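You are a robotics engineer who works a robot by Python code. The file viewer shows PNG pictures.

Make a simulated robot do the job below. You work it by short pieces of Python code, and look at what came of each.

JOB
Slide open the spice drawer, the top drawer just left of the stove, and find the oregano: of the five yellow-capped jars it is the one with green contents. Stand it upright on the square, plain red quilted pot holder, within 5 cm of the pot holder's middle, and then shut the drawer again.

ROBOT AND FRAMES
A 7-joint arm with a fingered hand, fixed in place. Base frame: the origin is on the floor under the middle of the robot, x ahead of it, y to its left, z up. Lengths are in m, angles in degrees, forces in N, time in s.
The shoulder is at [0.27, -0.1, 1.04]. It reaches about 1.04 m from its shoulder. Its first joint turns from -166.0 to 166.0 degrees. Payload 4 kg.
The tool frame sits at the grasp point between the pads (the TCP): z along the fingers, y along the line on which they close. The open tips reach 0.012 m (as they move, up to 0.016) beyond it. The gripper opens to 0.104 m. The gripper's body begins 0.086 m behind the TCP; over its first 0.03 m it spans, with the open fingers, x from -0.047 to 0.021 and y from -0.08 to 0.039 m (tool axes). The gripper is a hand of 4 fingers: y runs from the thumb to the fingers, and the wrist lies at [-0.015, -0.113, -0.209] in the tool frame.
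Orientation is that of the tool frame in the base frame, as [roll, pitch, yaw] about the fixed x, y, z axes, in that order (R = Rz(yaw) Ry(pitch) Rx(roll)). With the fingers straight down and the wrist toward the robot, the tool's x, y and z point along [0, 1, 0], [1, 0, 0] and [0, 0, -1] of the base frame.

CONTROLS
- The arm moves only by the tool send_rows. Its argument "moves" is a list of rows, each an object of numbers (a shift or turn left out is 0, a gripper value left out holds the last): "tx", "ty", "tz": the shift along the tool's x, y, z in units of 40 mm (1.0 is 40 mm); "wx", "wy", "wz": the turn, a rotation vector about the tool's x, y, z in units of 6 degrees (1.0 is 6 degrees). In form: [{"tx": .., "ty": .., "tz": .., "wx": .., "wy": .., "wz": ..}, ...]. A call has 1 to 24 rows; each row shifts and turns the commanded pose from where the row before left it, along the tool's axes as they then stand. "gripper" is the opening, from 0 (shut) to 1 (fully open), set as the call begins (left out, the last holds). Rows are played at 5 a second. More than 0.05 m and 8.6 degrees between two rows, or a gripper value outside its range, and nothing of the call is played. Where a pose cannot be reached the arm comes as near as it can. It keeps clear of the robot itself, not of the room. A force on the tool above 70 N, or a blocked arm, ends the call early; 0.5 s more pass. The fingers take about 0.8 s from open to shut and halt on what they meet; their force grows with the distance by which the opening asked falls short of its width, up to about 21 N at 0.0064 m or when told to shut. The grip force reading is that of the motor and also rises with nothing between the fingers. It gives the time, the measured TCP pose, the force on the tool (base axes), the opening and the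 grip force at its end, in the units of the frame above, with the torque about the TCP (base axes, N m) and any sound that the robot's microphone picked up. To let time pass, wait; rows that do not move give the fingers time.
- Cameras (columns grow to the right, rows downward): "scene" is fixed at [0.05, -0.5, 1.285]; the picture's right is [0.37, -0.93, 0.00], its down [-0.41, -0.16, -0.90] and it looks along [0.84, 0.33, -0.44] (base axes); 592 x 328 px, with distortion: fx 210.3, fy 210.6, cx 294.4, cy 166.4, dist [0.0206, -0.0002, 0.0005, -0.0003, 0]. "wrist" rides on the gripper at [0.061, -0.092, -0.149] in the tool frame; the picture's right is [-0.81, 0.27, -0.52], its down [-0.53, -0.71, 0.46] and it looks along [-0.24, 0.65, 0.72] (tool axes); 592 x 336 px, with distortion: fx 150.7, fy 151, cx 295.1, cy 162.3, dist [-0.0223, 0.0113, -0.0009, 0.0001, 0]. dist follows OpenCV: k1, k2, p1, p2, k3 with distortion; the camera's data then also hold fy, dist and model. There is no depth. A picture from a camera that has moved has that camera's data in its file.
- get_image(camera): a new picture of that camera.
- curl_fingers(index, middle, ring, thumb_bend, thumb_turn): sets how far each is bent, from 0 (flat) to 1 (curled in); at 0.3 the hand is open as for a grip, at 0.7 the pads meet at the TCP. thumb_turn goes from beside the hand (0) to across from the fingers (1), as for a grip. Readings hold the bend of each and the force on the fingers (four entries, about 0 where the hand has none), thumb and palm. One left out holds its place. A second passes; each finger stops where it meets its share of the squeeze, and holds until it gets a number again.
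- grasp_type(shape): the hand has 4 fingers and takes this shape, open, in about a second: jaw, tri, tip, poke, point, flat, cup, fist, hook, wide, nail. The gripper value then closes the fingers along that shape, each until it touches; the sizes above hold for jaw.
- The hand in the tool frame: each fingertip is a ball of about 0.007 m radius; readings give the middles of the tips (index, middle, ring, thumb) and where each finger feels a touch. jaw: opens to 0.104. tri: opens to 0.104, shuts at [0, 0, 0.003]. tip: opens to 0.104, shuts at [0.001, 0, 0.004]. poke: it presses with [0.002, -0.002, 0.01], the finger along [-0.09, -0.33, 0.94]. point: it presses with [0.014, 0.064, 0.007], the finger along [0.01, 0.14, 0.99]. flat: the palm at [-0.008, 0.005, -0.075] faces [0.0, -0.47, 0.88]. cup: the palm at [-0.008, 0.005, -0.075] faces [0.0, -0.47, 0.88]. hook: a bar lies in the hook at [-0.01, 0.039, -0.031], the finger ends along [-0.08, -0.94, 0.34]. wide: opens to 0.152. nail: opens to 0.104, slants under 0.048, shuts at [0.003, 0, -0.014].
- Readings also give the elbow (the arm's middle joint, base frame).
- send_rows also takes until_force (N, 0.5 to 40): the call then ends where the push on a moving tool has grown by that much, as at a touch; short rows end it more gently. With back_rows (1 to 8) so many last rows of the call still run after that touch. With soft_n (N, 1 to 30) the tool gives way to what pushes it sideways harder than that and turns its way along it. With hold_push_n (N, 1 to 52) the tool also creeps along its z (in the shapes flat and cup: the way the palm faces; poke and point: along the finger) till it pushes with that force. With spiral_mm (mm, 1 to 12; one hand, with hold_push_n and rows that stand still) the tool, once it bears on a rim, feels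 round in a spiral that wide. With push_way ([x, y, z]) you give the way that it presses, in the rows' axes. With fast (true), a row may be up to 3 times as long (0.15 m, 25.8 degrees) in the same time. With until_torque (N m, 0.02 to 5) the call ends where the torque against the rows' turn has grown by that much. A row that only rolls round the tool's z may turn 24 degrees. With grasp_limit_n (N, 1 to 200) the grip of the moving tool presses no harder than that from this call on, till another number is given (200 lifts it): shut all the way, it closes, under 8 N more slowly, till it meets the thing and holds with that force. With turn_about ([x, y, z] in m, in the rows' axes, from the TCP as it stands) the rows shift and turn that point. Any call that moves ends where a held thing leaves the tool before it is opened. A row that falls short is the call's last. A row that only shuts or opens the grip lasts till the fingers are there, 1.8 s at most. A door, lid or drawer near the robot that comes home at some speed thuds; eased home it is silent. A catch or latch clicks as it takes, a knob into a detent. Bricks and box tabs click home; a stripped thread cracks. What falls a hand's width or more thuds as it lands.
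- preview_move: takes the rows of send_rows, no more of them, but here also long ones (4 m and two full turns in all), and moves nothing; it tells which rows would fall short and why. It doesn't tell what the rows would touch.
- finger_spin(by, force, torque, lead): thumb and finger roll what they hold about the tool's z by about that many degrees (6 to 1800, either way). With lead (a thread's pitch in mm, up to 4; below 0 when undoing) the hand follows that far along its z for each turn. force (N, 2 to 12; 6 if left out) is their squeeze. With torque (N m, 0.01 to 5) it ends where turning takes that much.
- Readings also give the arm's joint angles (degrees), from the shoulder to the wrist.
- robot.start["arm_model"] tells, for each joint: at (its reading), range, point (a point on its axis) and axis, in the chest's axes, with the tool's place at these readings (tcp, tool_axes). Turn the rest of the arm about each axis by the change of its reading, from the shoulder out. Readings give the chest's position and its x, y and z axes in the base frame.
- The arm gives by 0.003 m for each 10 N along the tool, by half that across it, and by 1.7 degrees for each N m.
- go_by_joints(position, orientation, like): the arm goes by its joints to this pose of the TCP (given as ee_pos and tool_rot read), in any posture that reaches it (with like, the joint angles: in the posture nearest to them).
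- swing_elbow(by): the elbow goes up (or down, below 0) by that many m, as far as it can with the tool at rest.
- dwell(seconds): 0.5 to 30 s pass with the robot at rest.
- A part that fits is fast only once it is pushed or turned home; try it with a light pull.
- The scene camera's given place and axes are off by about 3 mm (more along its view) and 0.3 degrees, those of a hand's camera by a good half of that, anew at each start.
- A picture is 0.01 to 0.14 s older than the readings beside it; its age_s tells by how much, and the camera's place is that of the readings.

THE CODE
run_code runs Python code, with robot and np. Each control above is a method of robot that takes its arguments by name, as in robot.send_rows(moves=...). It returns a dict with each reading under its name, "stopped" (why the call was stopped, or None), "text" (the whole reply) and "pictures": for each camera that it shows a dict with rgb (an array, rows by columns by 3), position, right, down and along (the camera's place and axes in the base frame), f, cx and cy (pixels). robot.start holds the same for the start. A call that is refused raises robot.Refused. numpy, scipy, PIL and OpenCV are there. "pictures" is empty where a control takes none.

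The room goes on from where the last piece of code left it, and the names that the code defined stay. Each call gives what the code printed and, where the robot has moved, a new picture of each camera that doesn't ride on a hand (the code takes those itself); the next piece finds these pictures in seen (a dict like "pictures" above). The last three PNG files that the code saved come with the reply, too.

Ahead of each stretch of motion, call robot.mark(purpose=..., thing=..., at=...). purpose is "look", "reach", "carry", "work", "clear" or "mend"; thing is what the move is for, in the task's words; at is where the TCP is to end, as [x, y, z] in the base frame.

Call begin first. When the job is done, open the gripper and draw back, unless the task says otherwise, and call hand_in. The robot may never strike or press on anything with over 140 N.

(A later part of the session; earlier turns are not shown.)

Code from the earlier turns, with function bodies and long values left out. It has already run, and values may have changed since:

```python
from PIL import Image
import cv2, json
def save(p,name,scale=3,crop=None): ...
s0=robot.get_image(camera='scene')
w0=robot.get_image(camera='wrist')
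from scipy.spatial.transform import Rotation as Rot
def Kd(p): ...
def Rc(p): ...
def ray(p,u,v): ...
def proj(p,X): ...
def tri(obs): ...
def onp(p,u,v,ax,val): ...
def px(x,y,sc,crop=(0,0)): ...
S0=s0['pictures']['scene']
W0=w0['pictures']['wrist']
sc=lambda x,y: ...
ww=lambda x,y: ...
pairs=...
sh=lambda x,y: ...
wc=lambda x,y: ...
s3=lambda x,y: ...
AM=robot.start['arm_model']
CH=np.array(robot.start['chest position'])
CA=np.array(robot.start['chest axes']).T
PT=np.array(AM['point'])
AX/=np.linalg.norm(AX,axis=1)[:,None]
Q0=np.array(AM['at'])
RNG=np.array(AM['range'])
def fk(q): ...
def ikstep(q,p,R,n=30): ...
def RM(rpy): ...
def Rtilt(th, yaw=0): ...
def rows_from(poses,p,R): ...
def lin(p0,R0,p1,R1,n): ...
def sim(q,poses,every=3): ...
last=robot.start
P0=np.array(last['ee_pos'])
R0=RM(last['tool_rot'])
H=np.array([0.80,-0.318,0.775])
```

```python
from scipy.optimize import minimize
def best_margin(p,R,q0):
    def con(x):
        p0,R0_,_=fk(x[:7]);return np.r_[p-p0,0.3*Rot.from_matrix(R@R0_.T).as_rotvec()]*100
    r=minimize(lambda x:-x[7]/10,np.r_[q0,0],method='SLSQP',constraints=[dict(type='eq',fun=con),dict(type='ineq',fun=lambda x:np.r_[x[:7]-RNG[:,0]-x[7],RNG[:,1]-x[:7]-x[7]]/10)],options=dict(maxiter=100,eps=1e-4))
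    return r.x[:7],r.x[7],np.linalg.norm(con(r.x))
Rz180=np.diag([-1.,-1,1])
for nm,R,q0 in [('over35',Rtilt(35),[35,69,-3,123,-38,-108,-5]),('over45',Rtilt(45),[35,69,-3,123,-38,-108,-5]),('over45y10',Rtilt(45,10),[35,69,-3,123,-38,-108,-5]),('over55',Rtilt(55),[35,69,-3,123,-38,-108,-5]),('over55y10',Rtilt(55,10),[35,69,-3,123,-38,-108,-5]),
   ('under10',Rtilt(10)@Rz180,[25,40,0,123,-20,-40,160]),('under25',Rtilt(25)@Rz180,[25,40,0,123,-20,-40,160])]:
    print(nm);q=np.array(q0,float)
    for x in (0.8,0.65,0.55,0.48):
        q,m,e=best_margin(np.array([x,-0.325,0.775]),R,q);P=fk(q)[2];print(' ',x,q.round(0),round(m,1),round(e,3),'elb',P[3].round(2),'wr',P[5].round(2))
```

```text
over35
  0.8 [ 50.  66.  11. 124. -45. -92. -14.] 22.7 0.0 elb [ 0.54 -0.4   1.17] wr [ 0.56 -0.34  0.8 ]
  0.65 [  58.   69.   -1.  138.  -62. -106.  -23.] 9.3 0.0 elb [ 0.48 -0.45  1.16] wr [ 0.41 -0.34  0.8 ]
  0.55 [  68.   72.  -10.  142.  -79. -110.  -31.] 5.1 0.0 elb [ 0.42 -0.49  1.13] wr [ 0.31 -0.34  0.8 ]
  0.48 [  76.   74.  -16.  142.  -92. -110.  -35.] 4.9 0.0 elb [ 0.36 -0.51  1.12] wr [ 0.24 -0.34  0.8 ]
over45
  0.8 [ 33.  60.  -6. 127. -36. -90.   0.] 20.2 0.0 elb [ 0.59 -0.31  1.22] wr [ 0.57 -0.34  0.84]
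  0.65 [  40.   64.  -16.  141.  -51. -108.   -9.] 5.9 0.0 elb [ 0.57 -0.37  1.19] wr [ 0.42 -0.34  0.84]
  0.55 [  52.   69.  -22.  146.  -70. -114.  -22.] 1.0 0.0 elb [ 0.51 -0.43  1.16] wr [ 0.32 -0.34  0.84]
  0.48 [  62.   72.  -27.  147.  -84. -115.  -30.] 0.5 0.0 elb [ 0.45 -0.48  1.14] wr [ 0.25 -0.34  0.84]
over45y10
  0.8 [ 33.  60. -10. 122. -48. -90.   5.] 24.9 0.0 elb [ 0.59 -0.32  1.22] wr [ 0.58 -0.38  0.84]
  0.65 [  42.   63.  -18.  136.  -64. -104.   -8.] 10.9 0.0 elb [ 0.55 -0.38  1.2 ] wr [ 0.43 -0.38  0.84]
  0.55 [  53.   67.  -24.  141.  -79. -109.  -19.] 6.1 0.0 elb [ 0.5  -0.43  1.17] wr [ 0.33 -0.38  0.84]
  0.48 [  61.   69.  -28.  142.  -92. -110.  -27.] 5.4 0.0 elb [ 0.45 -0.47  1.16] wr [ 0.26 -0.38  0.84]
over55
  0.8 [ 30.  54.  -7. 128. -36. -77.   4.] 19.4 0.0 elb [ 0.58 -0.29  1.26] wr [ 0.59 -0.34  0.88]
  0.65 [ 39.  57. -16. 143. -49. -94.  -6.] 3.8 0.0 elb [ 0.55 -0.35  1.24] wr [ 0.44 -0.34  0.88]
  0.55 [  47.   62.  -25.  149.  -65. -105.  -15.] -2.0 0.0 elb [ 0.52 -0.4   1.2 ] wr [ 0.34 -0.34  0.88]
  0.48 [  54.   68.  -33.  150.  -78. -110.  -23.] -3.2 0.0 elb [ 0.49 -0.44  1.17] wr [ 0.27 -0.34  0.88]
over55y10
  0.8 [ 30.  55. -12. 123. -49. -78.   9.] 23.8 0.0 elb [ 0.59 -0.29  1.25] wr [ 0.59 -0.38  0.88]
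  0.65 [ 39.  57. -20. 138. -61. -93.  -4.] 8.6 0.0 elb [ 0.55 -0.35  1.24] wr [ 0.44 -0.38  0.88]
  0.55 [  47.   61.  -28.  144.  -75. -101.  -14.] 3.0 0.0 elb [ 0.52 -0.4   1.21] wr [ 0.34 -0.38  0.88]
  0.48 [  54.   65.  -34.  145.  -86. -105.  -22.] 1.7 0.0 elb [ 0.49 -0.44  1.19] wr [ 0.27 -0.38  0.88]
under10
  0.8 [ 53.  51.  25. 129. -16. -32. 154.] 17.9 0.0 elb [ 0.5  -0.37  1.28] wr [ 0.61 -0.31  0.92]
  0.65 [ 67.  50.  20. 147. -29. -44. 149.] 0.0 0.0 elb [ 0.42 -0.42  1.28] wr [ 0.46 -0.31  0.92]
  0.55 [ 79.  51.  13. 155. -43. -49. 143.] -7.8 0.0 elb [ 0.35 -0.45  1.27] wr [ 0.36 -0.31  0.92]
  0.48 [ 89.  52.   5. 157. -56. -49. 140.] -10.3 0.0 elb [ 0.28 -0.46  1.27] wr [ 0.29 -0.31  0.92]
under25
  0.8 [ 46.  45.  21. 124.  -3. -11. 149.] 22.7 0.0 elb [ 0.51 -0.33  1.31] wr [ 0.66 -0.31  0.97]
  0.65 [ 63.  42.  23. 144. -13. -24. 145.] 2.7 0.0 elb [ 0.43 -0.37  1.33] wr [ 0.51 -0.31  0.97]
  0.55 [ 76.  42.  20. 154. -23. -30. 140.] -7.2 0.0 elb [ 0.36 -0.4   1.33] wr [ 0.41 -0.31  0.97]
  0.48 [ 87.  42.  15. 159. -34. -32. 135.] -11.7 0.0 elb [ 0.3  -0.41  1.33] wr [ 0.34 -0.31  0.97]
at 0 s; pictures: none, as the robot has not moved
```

```python
for z in (0.7,0.74,0.77,0.8,0.85):
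    print(z,'wrist',onp(W0,*s3(5,928),2,z),onp(W0,*s3(250,948),2,z),onp(W0,*s3(500,997),2,z),'scene',onp(S0,*s3(752,757),2,z),onp(S0,*s3(690,735),2,z))
im=np.array(Image.fromarray(S0['rgb']).resize((592*3,328*3),Image.BICUBIC))
def draw(im,P,X,sc_,col,crop=(0,0),closed=False,r=0):
    uv=((proj(P,X)-crop+.5)*sc_-.5)
    if r:
        for a in uv: cv2.circle(im,tuple(int(round(b)) for b in a),r,col,1,cv2.LINE_AA)
    else: cv2.polylines(im,[np.round(uv).astype(np.int32)],closed,col,1,cv2.LINE_AA)
a=np.linspace(0,2*np.pi,60)
for z,col in ((0.77,(0,255,0)),(0.8,(0,255,255)),(0.84,(255,255,0))):
    draw(im,S0,np.c_[0.2707+0.11*np.cos(a),-0.101+0.11*np.sin(a),0*a+z],3,col)
draw(im,S0,fk(Q0)[2],3,(255,0,0),r=6)
tips=np.array(robot.start['fingertips'])@R0.T+P0
draw(im,S0,tips,3,(255,0,0),r=6)
Image.fromarray(im).save('ov.png')
im=np.array(Image.fromarray(W0['rgb']).resize((592*3,336*3),Image.BICUBIC));draw(im,W0,tips,3,(255,0,0),r=14);Image.fromarray(im).save('ov2.png')
from scipy.interpolate import CubicSpline
from scipy.spatial.transform import Slerp
def path(keys,step=0.035,dang=6.5,ease=True):
    # smooth path through (p,R) keys
    P=np.array([k[0] for k in keys],float);Rs=Rot.from_matrix([k[1] for k in keys])
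    d=np.maximum(np.linalg.norm(np.diff(P,axis=0),axis=1)/step,np.degrees((Rs[:-1].inv()*Rs[1:]).magnitude())/dang)
    t=np.r_[0,np.cumsum(np.maximum(d,1e-3))];cs=CubicSpline(t,P,bc_type='natural');sl=Slerp(t,Rs)
    n=int(np.ceil(t[-1]))+(2 if ease else 0)
    w=np.ones(n)
    if ease and n>=4: w[0]=w[-1]=0.4;w[1]=w[-2]=0.8
    s=np.minimum(np.cumsum(w)/w.sum()*t[-1],t[-1])
    return [(cs(x),sl(x).as_matrix()) for x in s]
Rg=Rtilt(38,3)
H=np.array([0.802,-0.322,0.775])
pre=H-0.06*Rg[:,2]
keys=[(P0,R0),(np.array([0.66,-0.17,1.11]),Rtilt(72,2)),(np.array([0.71,-0.31,0.96]),Rtilt(54,3)),(pre,Rg)]
poses=path(keys);print(len(poses))
sim(Q0,poses,2)
print(robot.preview_move(moves=rows_from(poses+[(H,Rg)]+lin(H,Rg,H-[0.33,0,0],Rg,24-1-len(poses)),P0,R0))['text'])
```

```text
0.7 wrist [0.3396 0.298  0.7   ] [0.3405 0.1871 0.7   ] [0.3392 0.0154 0.7   ] scene [ 0.4846 -0.1657  0.7   ] [ 0.4859 -0.0789  0.7   ]
0.74 wrist [0.3491 0.2839 0.74  ] [0.3499 0.1799 0.74  ] [0.3486 0.019  0.74  ] scene [ 0.4548 -0.1886  0.74  ] [ 0.4561 -0.1077  0.74  ]
0.77 wrist [0.3561 0.2733 0.77  ] [0.3569 0.1746 0.77  ] [0.3557 0.0217 0.77  ] scene [ 0.4326 -0.2057  0.77  ] [ 0.4337 -0.1293  0.77  ]
0.8 wrist [0.3632 0.2627 0.8   ] [0.3639 0.1692 0.8   ] [0.3628 0.0244 0.8   ] scene [ 0.4103 -0.2229  0.8   ] [ 0.4114 -0.1509  0.8   ]
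0.85 wrist [0.375 0.245 0.85 ] [0.3756 0.1602 0.85  ] [0.3746 0.0289 0.85  ] scene [ 0.3731 -0.2514  0.85  ] [ 0.3741 -0.1869  0.85  ]
19
[ 0.5977 -0.0227  1.1757] [  0. -29.  11. 132.  -3.  36.  12.] 0.0 elb [ 0.1  -0.09  1.43] wr [ 0.47 -0.04  1.38]
[ 0.624  -0.08    1.1545] [ -3. -27.  -1. 137.  -2.  24.   2.] 0.0 elb [ 0.11 -0.11  1.44] wr [ 0.48 -0.1   1.34]
[ 0.6477 -0.1367  1.1287] [-13. -25. -20. 141.  -0.  11. -10.] 0.0001 elb [ 0.13 -0.15  1.44] wr [ 0.49 -0.16  1.3 ]
[ 0.6675 -0.1926  1.0953] [-35. -25. -48. 144.  -1.  -2. -21.] 0.0001 elb [ 0.16 -0.22  1.43] wr [ 0.49 -0.21  1.25]
[ 0.6834 -0.2449  1.0532] [-55. -32. -76. 146. -10. -14. -26.] 0.0 elb [ 0.18 -0.3   1.41] wr [ 0.49 -0.27  1.19]
[ 0.6981 -0.2876  1.0031] [-68. -42. -96. 145. -19. -24. -33.] 0.0 elb [ 0.2  -0.38  1.35] wr [ 0.49 -0.31  1.12]
[ 0.714  -0.3146  0.9461] [ -76.  -55. -110.  143.  -28.  -33.  -40.] 0.0 elb [ 0.22 -0.45  1.27] wr [ 0.5  -0.34  1.04]
[ 0.7326 -0.3244  0.8837] [ -80.  -70. -119.  140.  -39.  -40.  -46.] 0.0001 elb [ 0.23 -0.51  1.17] wr [ 0.51 -0.35  0.95]
[ 0.7507 -0.3248  0.8251] [ -82.  -84. -124.  134.  -52.  -43.  -49.] 0.0 elb [ 0.24 -0.53  1.06] wr [ 0.52 -0.35  0.87]
[ 0.7548 -0.3245  0.8119] [ -84.  -84. -127.  132.  -56.  -46.  -46.] 0.0001 elb [ 0.26 -0.53  1.06] wr [ 0.52 -0.35  0.85]
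every row is in reach
fingertips at the last pose, as now bent (base frame): [[0.508, -0.313, 0.82], [0.51, -0.329, 0.82], [0.508, -0.347, 0.822], [0.436, -0.322, 0.728]]
at 0 s; pictures: scene, ov.png, ov2.png
```

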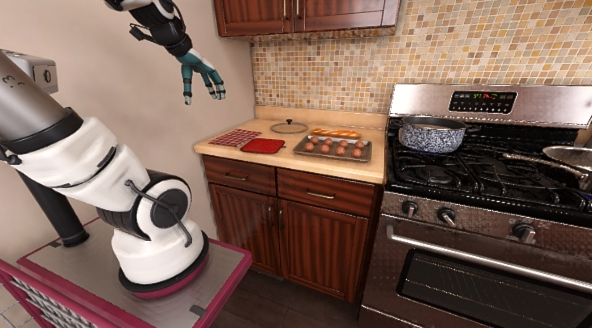

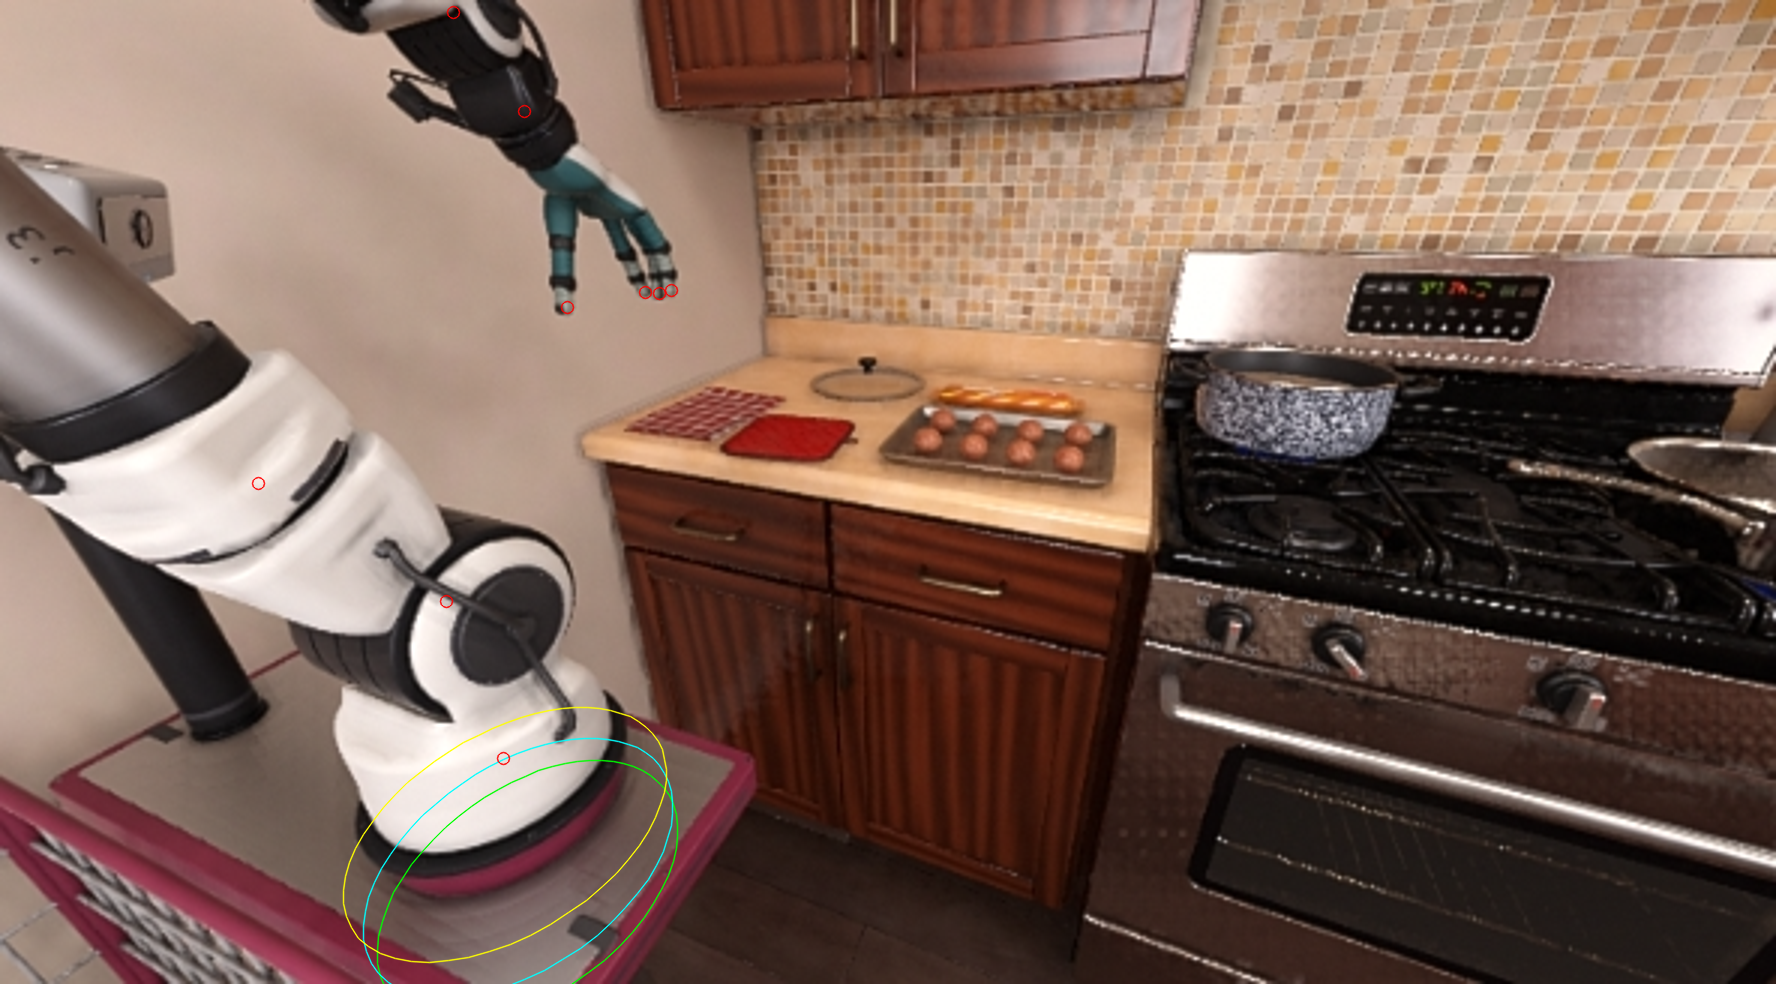

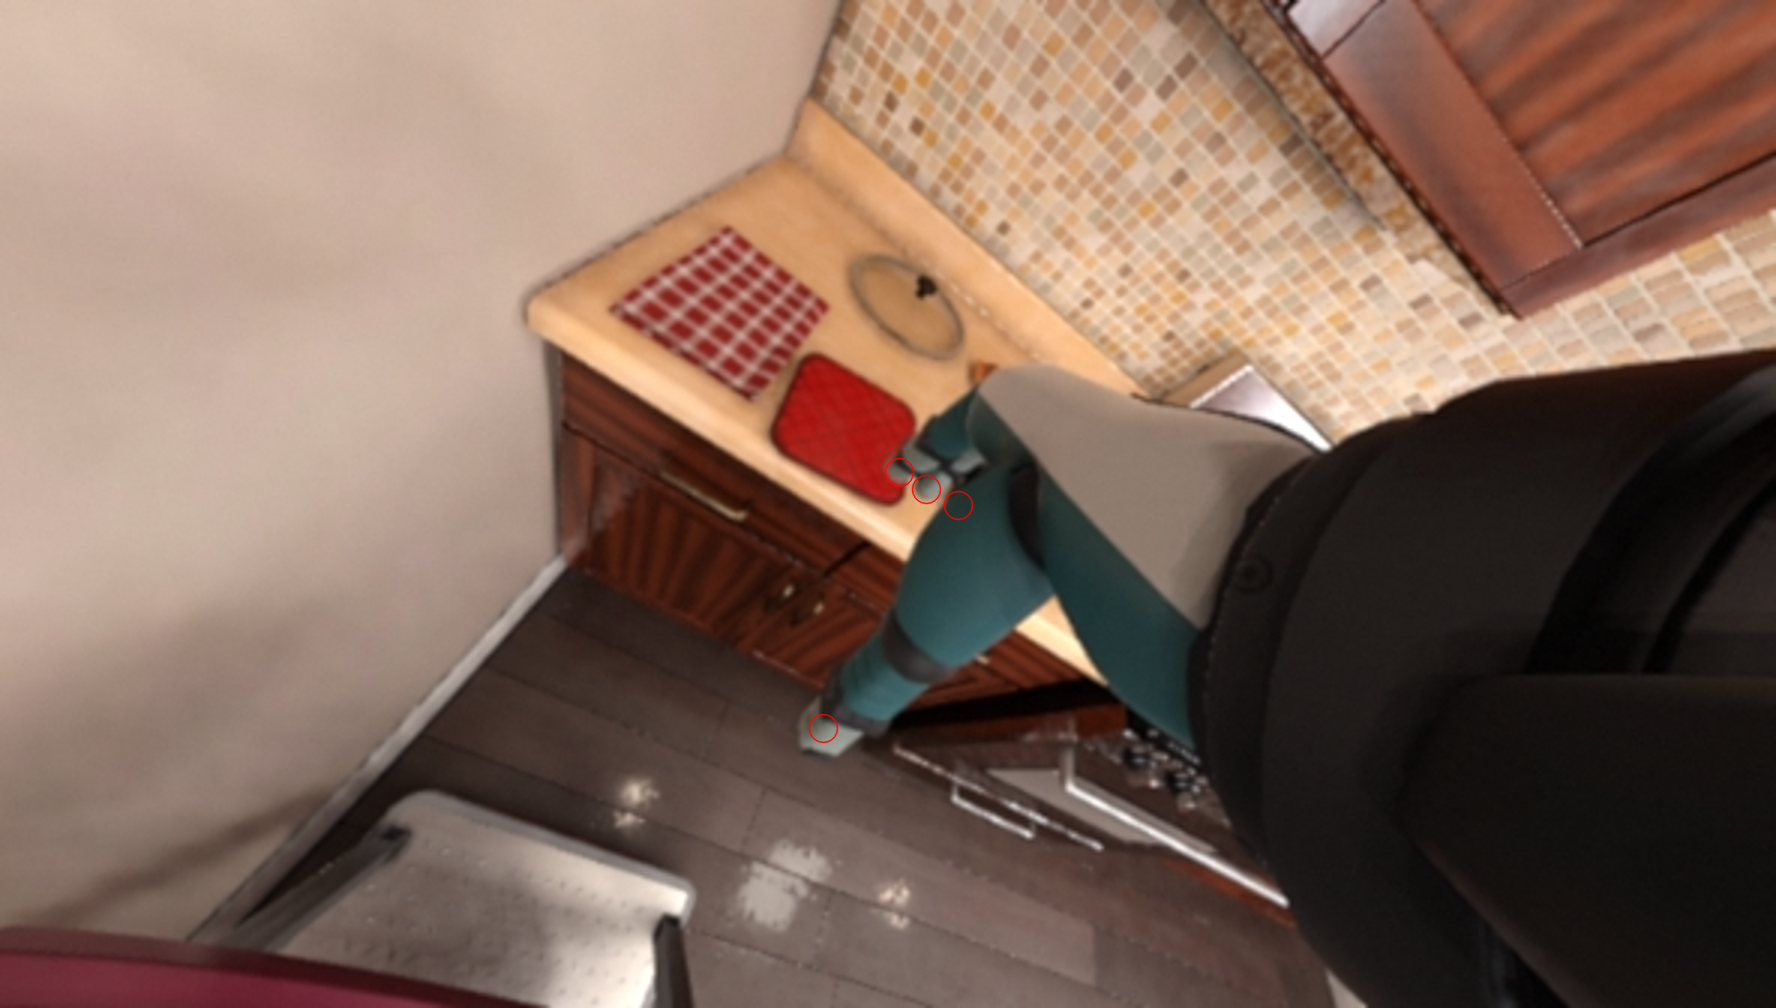

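```python
Rg=Rtilt(40,10)
H=np.array([0.802,-0.315,0.775])
pre=np.array([0.712,-0.330,0.835])
qpre,m,e=best_margin(pre,Rg,[40,58,0,130,-48,-95,-3]);print(qpre,m,e)
q2,e=ikstep([38,55,-8,135,-50,-95,0],pre,Rg);print(q2,e)
for s in np.linspace(0,1,11):
    p,R,P=fk(Q0+(q2-Q0)*s);print(round(s,1),p,'z',R[:,2].round(2),'tip',(p+R@[0,0.07,0.01]).round(3),'elb',P[3].round(2))
q=sim(q2,lin(pre,Rg,H,Rg,3)+lin(H,Rg,H-[0.33,0,0],Rg,9))
print('cam rel',Rg@np.array([0.061,-0.092,-0.149]))
print(Rot.from_matrix(Rg).as_euler('xyz',degrees=True))
```

```text
[ 45.0152  53.8527  -8.3917 133.9168 -60.5434 -96.5703  -3.1375] 13.083154627360221 1.0351604251991585e-10
[ 41.4617  54.3711 -12.133  133.9186 -59.359  -99.3606  -1.5066] 2.3789412336218435e-05
0.0 [0.5807 0.0115 1.1884] z [ 0. -0. -1.] tip [0.651 0.012 1.178] elb [ 0.1  -0.09  1.43]
0.1 [ 0.6592 -0.0348  1.167 ] z [ 0.1  -0.04 -0.99] tip [ 0.73  -0.036  1.164] elb [ 0.16 -0.08  1.45]
0.2 [ 0.7236 -0.0862  1.1383] z [ 0.19 -0.08 -0.98] tip [ 0.794 -0.088  1.142] elb [ 0.22 -0.09  1.46]
0.3 [ 0.7727 -0.1384  1.1031] z [ 0.27 -0.12 -0.96] tip [ 0.843 -0.138  1.112] elb [ 0.28 -0.1   1.47]
0.4 [ 0.8059 -0.1877  1.0626] z [ 0.34 -0.14 -0.93] tip [ 0.875 -0.185  1.077] elb [ 0.34 -0.12  1.46]
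0.5 [ 0.8234 -0.2311  1.0184] z [ 0.42 -0.14 -0.9 ] tip [ 0.891 -0.225  1.037] elb [ 0.39 -0.15  1.44]
0.6 [ 0.8256 -0.2668  0.9728] z [ 0.48 -0.12 -0.87] tip [ 0.891 -0.257  0.997] elb [ 0.44 -0.18  1.42]
0.7 [ 0.8138 -0.2937  0.9287] z [ 0.55 -0.07 -0.83] tip [ 0.877 -0.281  0.957] elb [ 0.48 -0.22  1.39]
0.8 [ 0.7895 -0.3121  0.8893] z [ 0.62 -0.01 -0.79] tip [ 0.85  -0.298  0.924] elb [ 0.51 -0.26  1.35]
0.9 [ 0.7548 -0.3233  0.8575] z [ 0.68  0.06 -0.73] tip [ 0.811 -0.31   0.898] elb [ 0.53 -0.31  1.31]
1.0 [ 0.712 -0.33   0.835] z [ 0.75  0.13 -0.64] tip [ 0.764 -0.321  0.882] elb [ 0.54 -0.35  1.25]
[ 0.802 -0.315  0.775] [ 36.  63.  -6. 122. -49. -94.   0.] 0.0 elb [ 0.59 -0.34  1.2 ] wr [ 0.57 -0.37  0.82]
[ 0.692 -0.315  0.775] [  42.   64.  -12.  133.  -59. -105.   -8.] 0.0 elb [ 0.56 -0.37  1.19] wr [ 0.46 -0.37  0.82]
[ 0.582 -0.315  0.775] [  49.   69.  -21.  139.  -75. -115.  -19.] 0.0 elb [ 0.53 -0.42  1.15] wr [ 0.35 -0.37  0.82]
[ 0.472 -0.315  0.775] [  63.   74.  -28.  141.  -96. -115.  -31.] 0.0001 elb [ 0.45 -0.48  1.12] wr [ 0.24 -0.37  0.82]
cam rel [-0.1812  0.03    0.0253]
[130.   0. 100.]
at 0 s; pictures: none, as the robot has not moved
```

```python
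for wp,th in (([0.69,-0.335,0.93],48),([0.68,-0.335,0.89],45),([0.70,-0.335,0.96],50)):
    wp=np.array(wp);Rw=Rtilt(th,10)
    qw,m,e=best_margin(wp,Rw,[38,45,-8,138,-50,-85,0]);print(wp,qw.round(0),m)
    qw,e=ikstep([30,35,-15,140,-50,-75,0],wp,Rw);print(qw.round(0),e)
    for s in np.linspace(0.3,1,8):
        p,R,P=fk(Q0+(qw-Q0)*s);print('  ',round(s,1),p,'tip',(p+R@[0,0.07,0.01]).round(3),'elb',P[3].round(2))
```

```text
[ 0.69  -0.335  0.93 ] [ 43.  33. -13. 140. -66. -82.  10.] 7.113016074355247
[ 40.  33. -17. 140. -65. -84.  11.] 9.475775389066993e-05
   0.3 [ 0.7399 -0.1486  1.1282] tip [ 0.81  -0.153  1.138] elb [ 0.24 -0.09  1.46]
   0.4 [ 0.7659 -0.1986  1.1002] tip [ 0.835 -0.201  1.115] elb [ 0.28 -0.1   1.47]
   0.5 [ 0.7793 -0.2421  1.0691] tip [ 0.848 -0.241  1.088] elb [ 0.32 -0.12  1.46]
   0.6 [ 0.7806 -0.2775  1.0361] tip [ 0.848 -0.273  1.058] elb [ 0.36 -0.15  1.45]
   0.7 [ 0.771  -0.304   1.0032] tip [ 0.836 -0.296  1.029] elb [ 0.4  -0.18  1.44]
   0.8 [ 0.7515 -0.3216  0.9729] tip [ 0.815 -0.312  1.002] elb [ 0.43 -0.21  1.42]
   0.9 [ 0.7239 -0.3313  0.9477] tip [ 0.785 -0.32   0.982] elb [ 0.45 -0.24  1.4 ]
   1.0 [ 0.69   -0.3349  0.9301] tip [ 0.748 -0.325  0.969] elb [ 0.47 -0.28  1.37]
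[ 0.68  -0.335  0.89 ] [ 45.  42. -13. 140. -65. -90.   3.] 7.305142770570296
[ 42.  42. -16. 140. -65. -92.   4.] 7.29920302163846e-08
   0.3 [ 0.7503 -0.1516  1.1133] tip [ 0.82  -0.154  1.122] elb [ 0.26 -0.09  1.47]
   0.4 [ 0.7768 -0.2026  1.0788] tip [ 0.846 -0.202  1.093] elb [ 0.31 -0.11  1.46]
   0.5 [ 0.7889 -0.2465  1.0412] tip [ 0.857 -0.243  1.059] elb [ 0.35 -0.13  1.46]
   0.6 [ 0.7877 -0.2816  1.0025] tip [ 0.855 -0.274  1.024] elb [ 0.4  -0.16  1.44]
   0.7 [ 0.7743 -0.3071  0.9652] tip [ 0.839 -0.297  0.991] elb [ 0.43 -0.2   1.42]
   0.8 [ 0.7505 -0.3233  0.9322] tip [ 0.813 -0.311  0.963] elb [ 0.46 -0.24  1.4 ]
   0.9 [ 0.7183 -0.3317  0.9064] tip [ 0.778 -0.319  0.943] elb [ 0.48 -0.28  1.36]
   1.0 [ 0.68  -0.335  0.89 ] tip [ 0.736 -0.325  0.932] elb [ 0.5  -0.32  1.33]
[ 0.7   -0.335  0.96 ] [ 42.  27. -13. 139. -66. -76.  16.] 8.059908892821687
[ 39.  28. -17. 139. -66. -78.  17.] 2.2594063524831975e-07
   0.3 [ 0.7339 -0.1456  1.1405] tip [ 0.804 -0.151  1.151] elb [ 0.22 -0.09  1.46]
   0.4 [ 0.7602 -0.1947  1.1175] tip [ 0.829 -0.199  1.133] elb [ 0.26 -0.1   1.47]
   0.5 [ 0.7749 -0.2378  1.0912] tip [ 0.843 -0.239  1.111] elb [ 0.3  -0.11  1.46]
   0.6 [ 0.7785 -0.2735  1.0625] tip [ 0.845 -0.271  1.085] elb [ 0.34 -0.13  1.46]
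   0.7 [ 0.7717 -0.3008  1.0329] tip [ 0.837 -0.295  1.059] elb [ 0.37 -0.16  1.45]
   0.8 [ 0.7555 -0.3197  1.0043] tip [ 0.819 -0.311  1.034] elb [ 0.4  -0.19  1.44]
   0.9 [ 0.7311 -0.3307  0.9792] tip [ 0.793 -0.32   1.012] elb [ 0.42 -0.22  1.42]
   1.0 [ 0.7   -0.335  0.96 ] tip [ 0.759 -0.325  0.997] elb [ 0.44 -0.25  1.4 ]
at 0 s; pictures: none, as the robot has not moved
```

```python
def cur(): return np.array(last['ee_pos']),RM(last['tool_rot'])
def show(r):
    print({k:r.get(k) for k in ('stopped','time','ee_pos','tool_rot','wrist_force','torque','width','grasp_force','finger forces','joint angles','elbow')})
    ex=[l for l in r['text'].split('\n') if l.split(':')[0] not in ('time','ee_pos','tool_rot','wrist_force','torque','width','grasp_force','finger forces','joint angles','elbow','chest position','chest axes','shape')]
    print(ex)
cmd=None
def go(poses,gripper=None,start=None,**kw):
    global last,cmd
    p,R=start if start is not None else (cmd if cmd is not None else cur())
    rows=rows_from(poses,p,R)
    if gripper is not None: kw['gripper']=gripper
    last=robot.send_rows(moves=rows,**kw);show(last)
    cmd=poses[-1] if not last['stopped'] else None
    return last
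def pic(c): return robot.get_image(camera=c)['pictures'][c]
wp=np.array([0.69,-0.335,0.93]);Rw=Rtilt(48,10)
robot.mark(purpose='reach',thing='spice drawer handle',at=H.tolist())
last=robot.go_by_joints(position=wp.tolist(),orientation=Rot.from_matrix(Rw).as_euler('xyz',degrees=True).tolist(),like=[40,33,-17,140,-65,-84,11]);show(last)
W1=pic('wrist');S1=pic('scene')
pre=H-0.06*Rg[:,2]
if not last['stopped'] and np.linalg.norm(cur()[0]-wp)<0.005:
    poses=path([cur(),(np.array([0.712,-0.331,0.865]),Rtilt(43,10)),(pre,Rg)])
    print(robot.preview_move(moves=rows_from(poses,*cur()))['text'])
    go(poses,gripper=0.33)
    W2=pic('wrist');S2=pic('scene')
    save(W1,'w1.png',3);save(W2,'w2.png',3);save(S2,'s2.png',7,(220,120,450,260))
```

```text
{'stopped': None, 'time': 3.9, 'ee_pos': [0.6901, -0.3352, 0.9302], 'tool_rot': [137.9, -0.1, 99.7], 'wrist_force': [0.0, -1.1, -1.0], 'torque': [0.0, 0.02, 0.01], 'width': 0.1038, 'grasp_force': 0.0, 'finger forces': [0.0, 0.0, 0.1, 0.0, 0.0, 0.1], 'joint angles': [39.3, 33.3, -17.8, 140.1, -65.1, -84.4, 11.4], 'elbow': [0.4675, -0.278, 1.3717]}
['bend: [0.3, 0.3, 0.3, 0.3, 0.97]', 'fingertips: [[0.0059, 0.0578, 0.0031], [-0.0109, 0.0589, 0.0039], [-0.0287, 0.0582, 0.0002], [0.0003, -0.0589, 0.0026]]']
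every row is in reach
fingertips at the last pose, as now bent (base frame): [[0.794, -0.31, 0.856], [0.799, -0.326, 0.856], [0.799, -0.343, 0.858], [0.721, -0.329, 0.767]]
{'stopped': None, 'time': 5.6, 'ee_pos': [0.7537, -0.3236, 0.8128], 'tool_rot': [130.3, -0.1, 100.6], 'wrist_force': [-0.2, 0.0, -0.1], 'torque': [-0.01, 0.03, -0.02], 'width': 0.0339, 'grasp_force': 0.1, 'finger forces': [0.0, 0.1, 0.1, 0.1, 0.0, 0.0], 'joint angles': [39.8, 56.7, -8.2, 129.1, -55.1, -95.5, -0.6], 'elbow': [0.5562, -0.3433, 1.241]}
['bend: [0.57, 0.57, 0.57, 0.57, 1.0]', 'fingertips: [[0.0062, 0.0244, 0.0044], [-0.0111, 0.0241, 0.0039], [-0.0271, 0.0245, 0.0009], [0.0014, -0.025, 0.0034]]', "joints allow a turn about the tool's z of: [160.0, -200.0]"]
at 6 s; pictures: scene, w1.png, w2.png, s2.png
```

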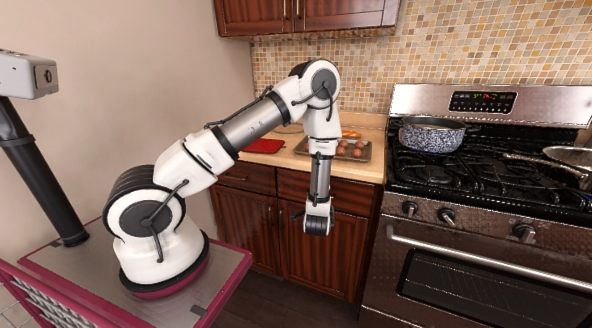

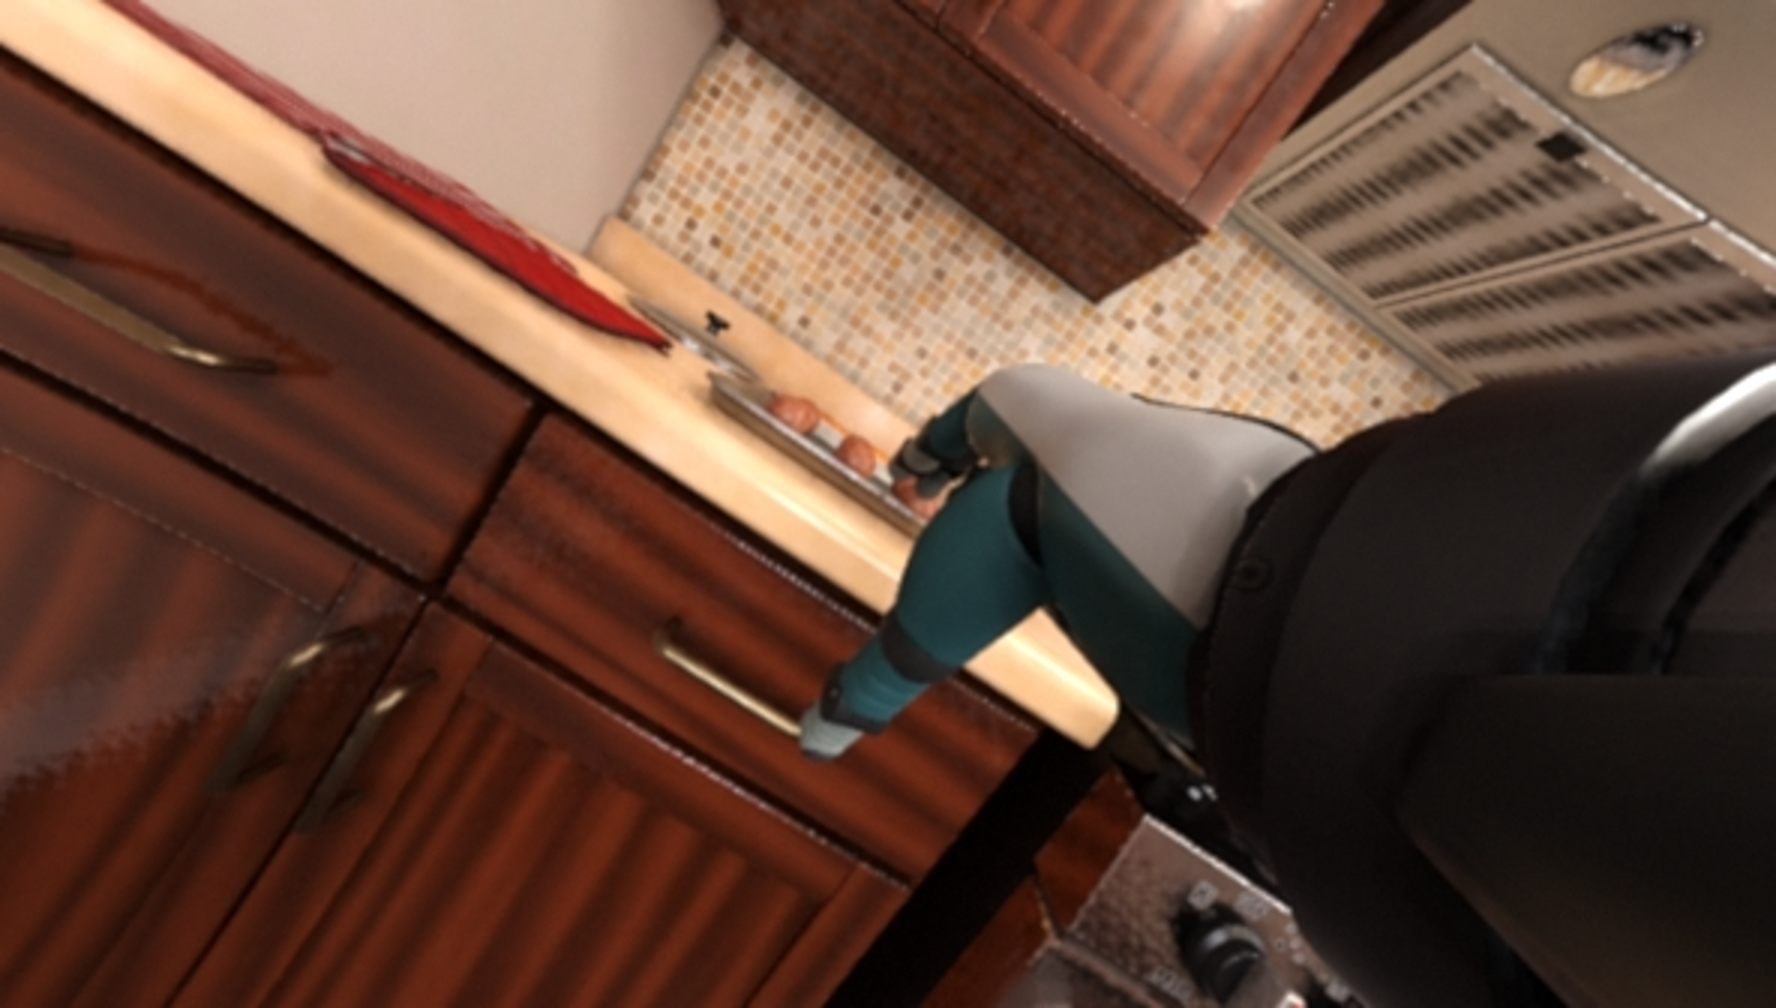

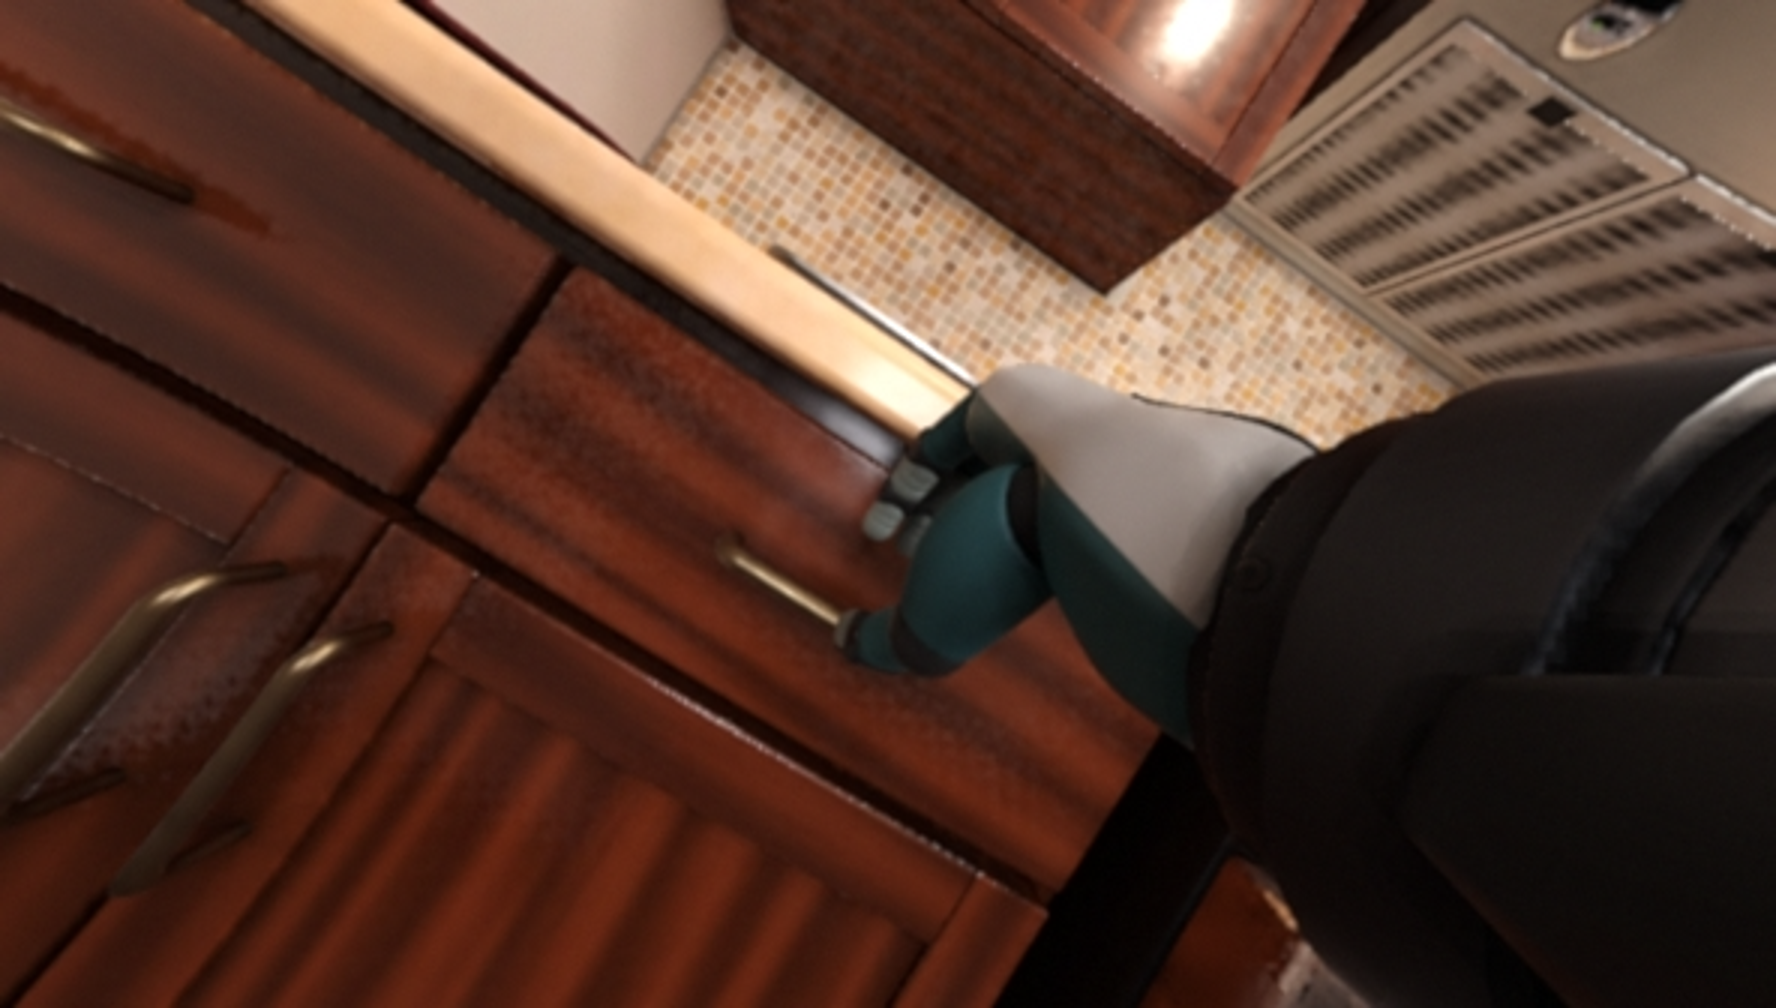

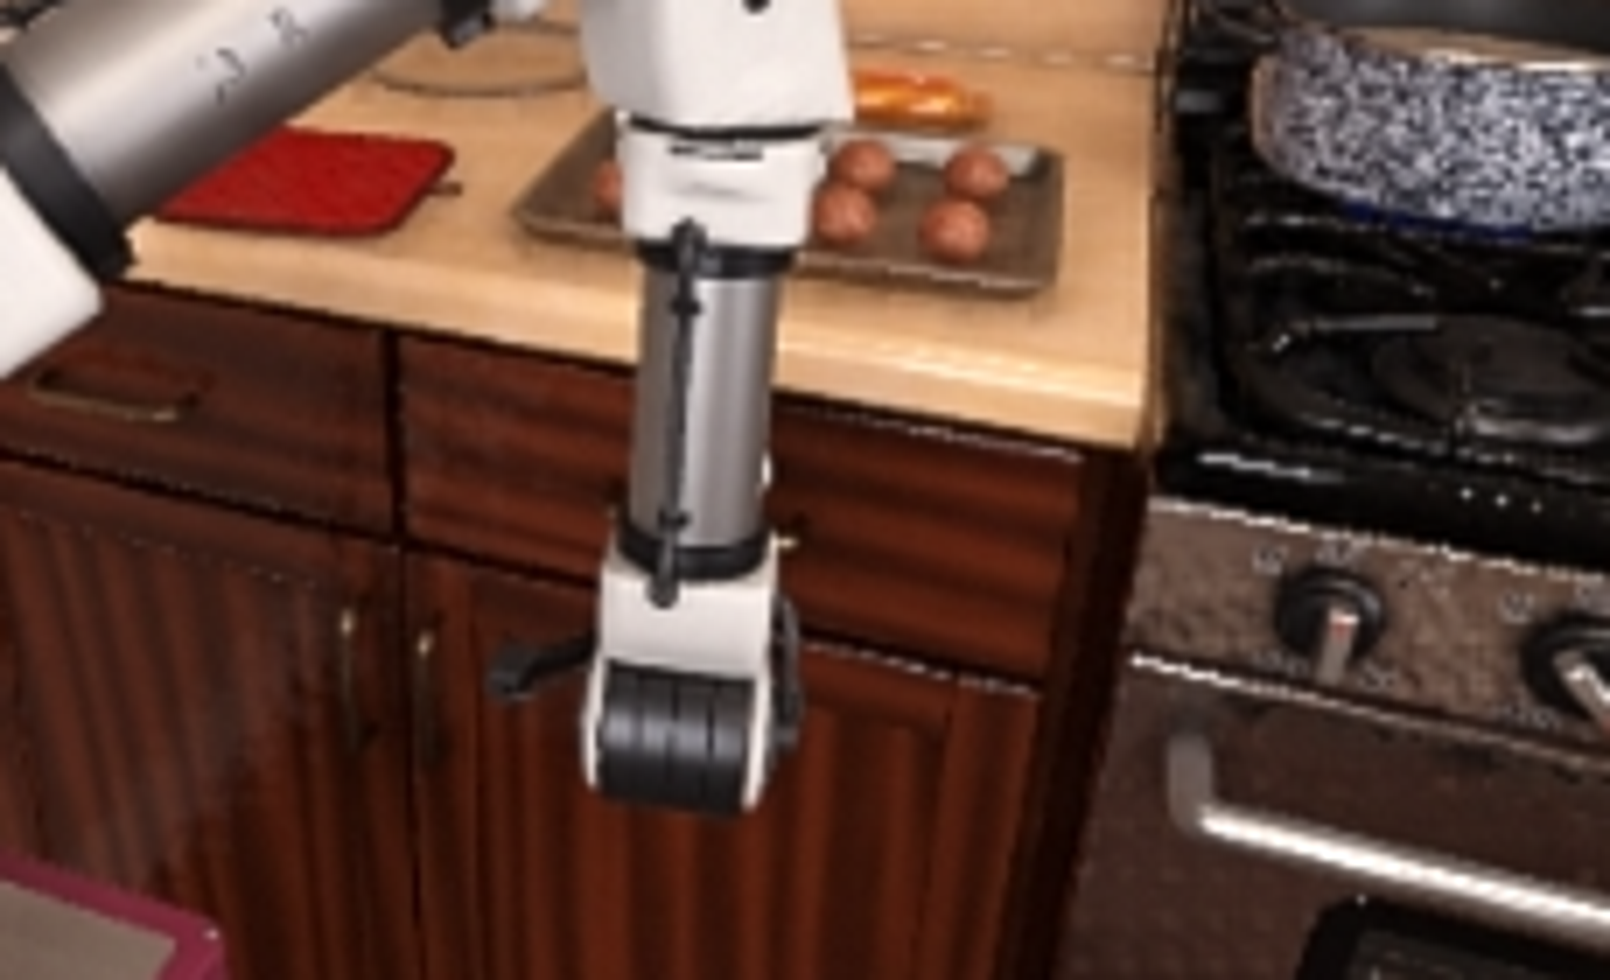

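```python
def line_y(obs):
    # x,z of a line along y from points on it in several pictures
    A=[];b=[]
    for p,u,v in obs:
        o,r=ray(p,u,v);n=np.array([-r[2],r[0]]);n/=np.linalg.norm(n);A.append(n);b.append(n@o[[0,2]])
    x=np.linalg.lstsq(np.array(A),np.array(b),rcond=None)[0];return x,np.array(A)@x-b
print('bar',line_y([(W1,*s3(735,697)),(W1,*s3(780,724)),(W2,*s3(780,586)),(W2,*s3(820,612)),(S0,*sh(640,497)),(W0,*wc(1098,1047))]))
print('foot',tri([(W1,*s3(674,623)),(W2,*s3(735,543)),(S0,*sh(447,385))]))
print('drawer TL',tri([(W1,*s3(549,412)),(W2,*s3(574,266)),(S0,*sc(680,478))]))
print('drawer BL',tri([(W1,*s3(441,590)),(W2,*s3(414,503)),(S0,*sc(685,680))]))
print('drawer BR',tri([(W1,*s3(908,886)),(W2,*s3(1057,890)),(S0,*sh(1425,840))]))
print('counter lower edge',line_y([(W1,*s3(640,460)),(W2,*s3(640,257)),(S0,*sh(800,160))]))
print('Lhandle foot',tri([(W1,*s3(272,369)),(W2,*s3(190,194)),(W0,*wc(558,676))]))
save(W1,'w1c.png',12,(200,185,300,265));save(W2,'w2c.png',12,(220,150,320,230))
```

```text
bar (array([0.7943, 0.7761]), array([ 0.002 ,  0.0015, -0.0011, -0.0007, -0.0005, -0.0015]))
foot (array([ 0.8303, -0.2565,  0.7739]), [0.0022, 0.001, 0.0016])
drawer TL (array([ 0.8277, -0.1057,  0.8548]), [0.0009, 0.0008, 0.0011])
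drawer BL (array([ 0.8183, -0.1094,  0.7053]), [0.0017, 0.002, 0.0022])
drawer BR (array([ 0.8308, -0.5297,  0.6941]), [0.0084, 0.0048, 0.0042])
counter lower edge (array([0.809 , 0.8743]), array([ 0.0043, -0.001 , -0.0034]))
Lhandle foot (array([0.8302, 0.0642, 0.7759]), [0.0025, 0.0028, 0.0011])
at 6 s; pictures: w1c.png, w2c.png
```

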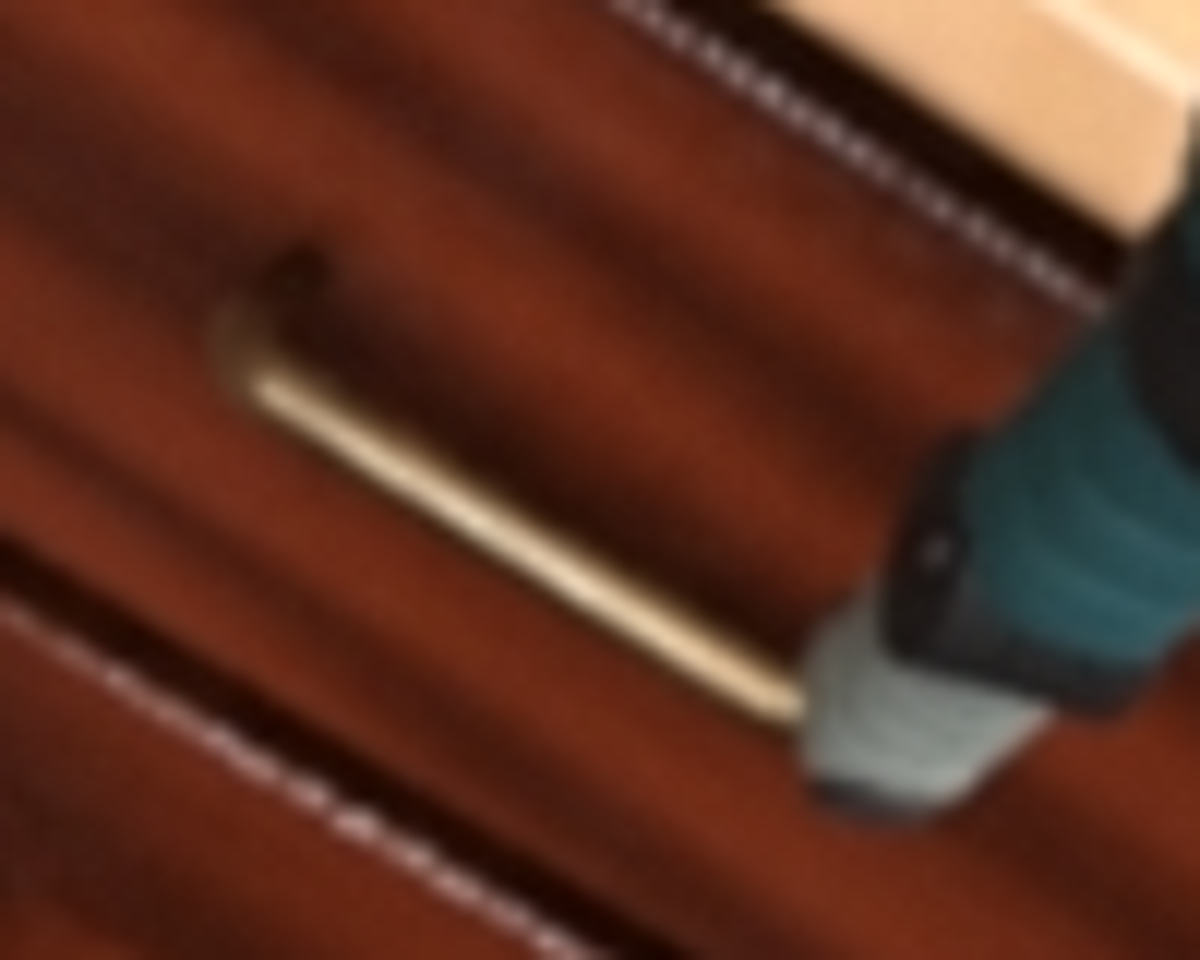

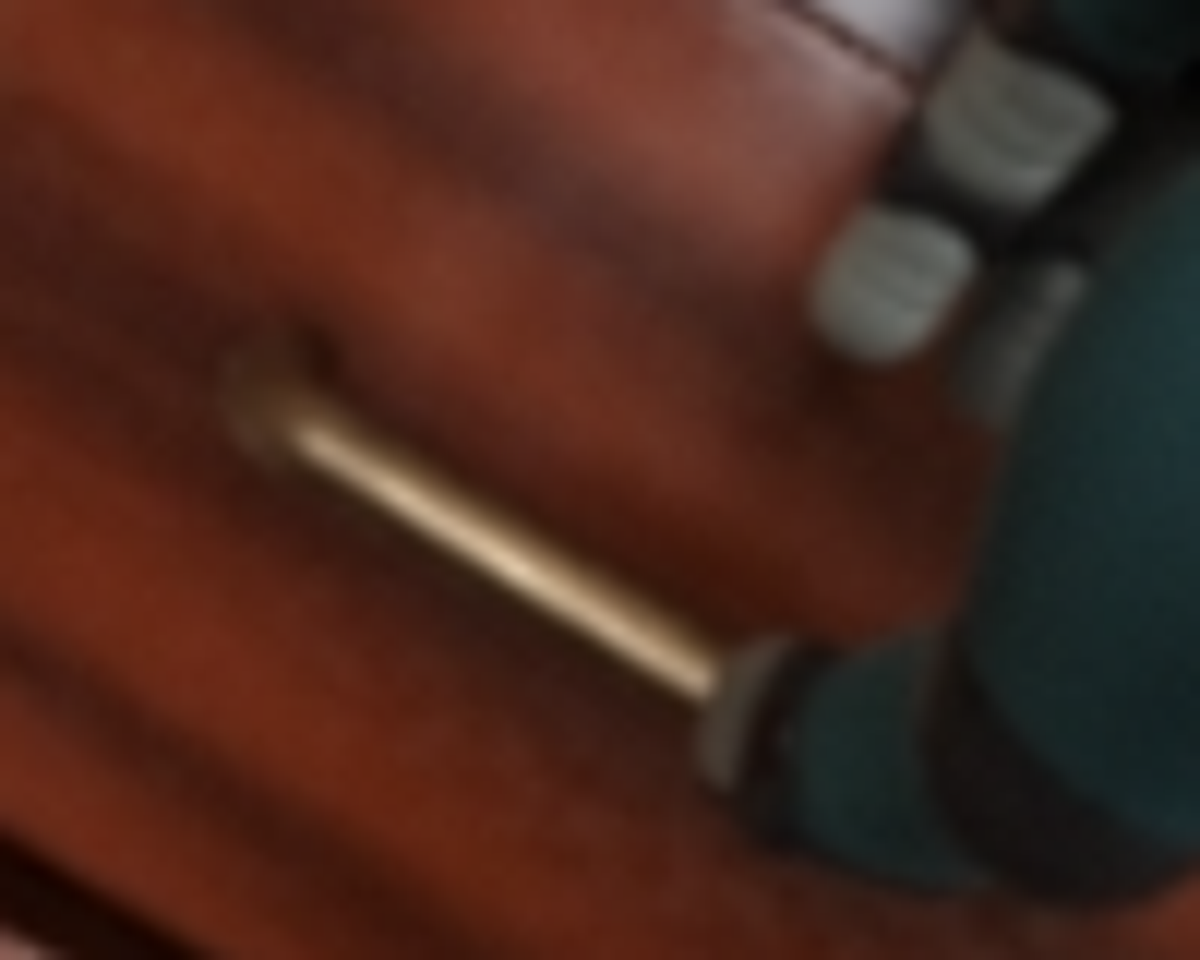

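```python
G=np.array([0.799,-0.315,0.7735])
p,R=cur()
poses=[(p+(G-p)*s,Rg) for s in (0.3,0.6,0.85,1.0)]
go(poses,gripper=0.26,start=(p,R),until_force=8)
W3=pic('wrist');save(W3,'w3c.png',10,(220,140,340,240))
```

```text
{'stopped': None, 'time': 8.4, 'ee_pos': [0.802, -0.3151, 0.7746], 'tool_rot': [130.0, 0.1, 99.5], 'wrist_force': [-0.2, 0.6, 0.0], 'torque': [0.02, -0.01, 0.0], 'width': 0.0284, 'grasp_force': 0.0, 'finger forces': [0.1, 0.0, 0.0, 0.0, 0.1, 0.0], 'joint angles': [36.8, 62.5, -5.0, 122.4, -48.8, -93.7, -0.9], 'elbow': [0.5845, -0.3406, 1.2039]}
['bend: [0.6, 0.6, 0.6, 0.59, 1.0]', 'fingertips: [[0.0062, 0.0209, 0.0045], [-0.0107, 0.021, 0.004], [-0.0271, 0.0213, -0.0007], [-0.0003, -0.0211, 0.003]]', "joints allow a turn about the tool's z of: [360.0, -260.0]"]
at 8 s; pictures: scene, w3c.png
```

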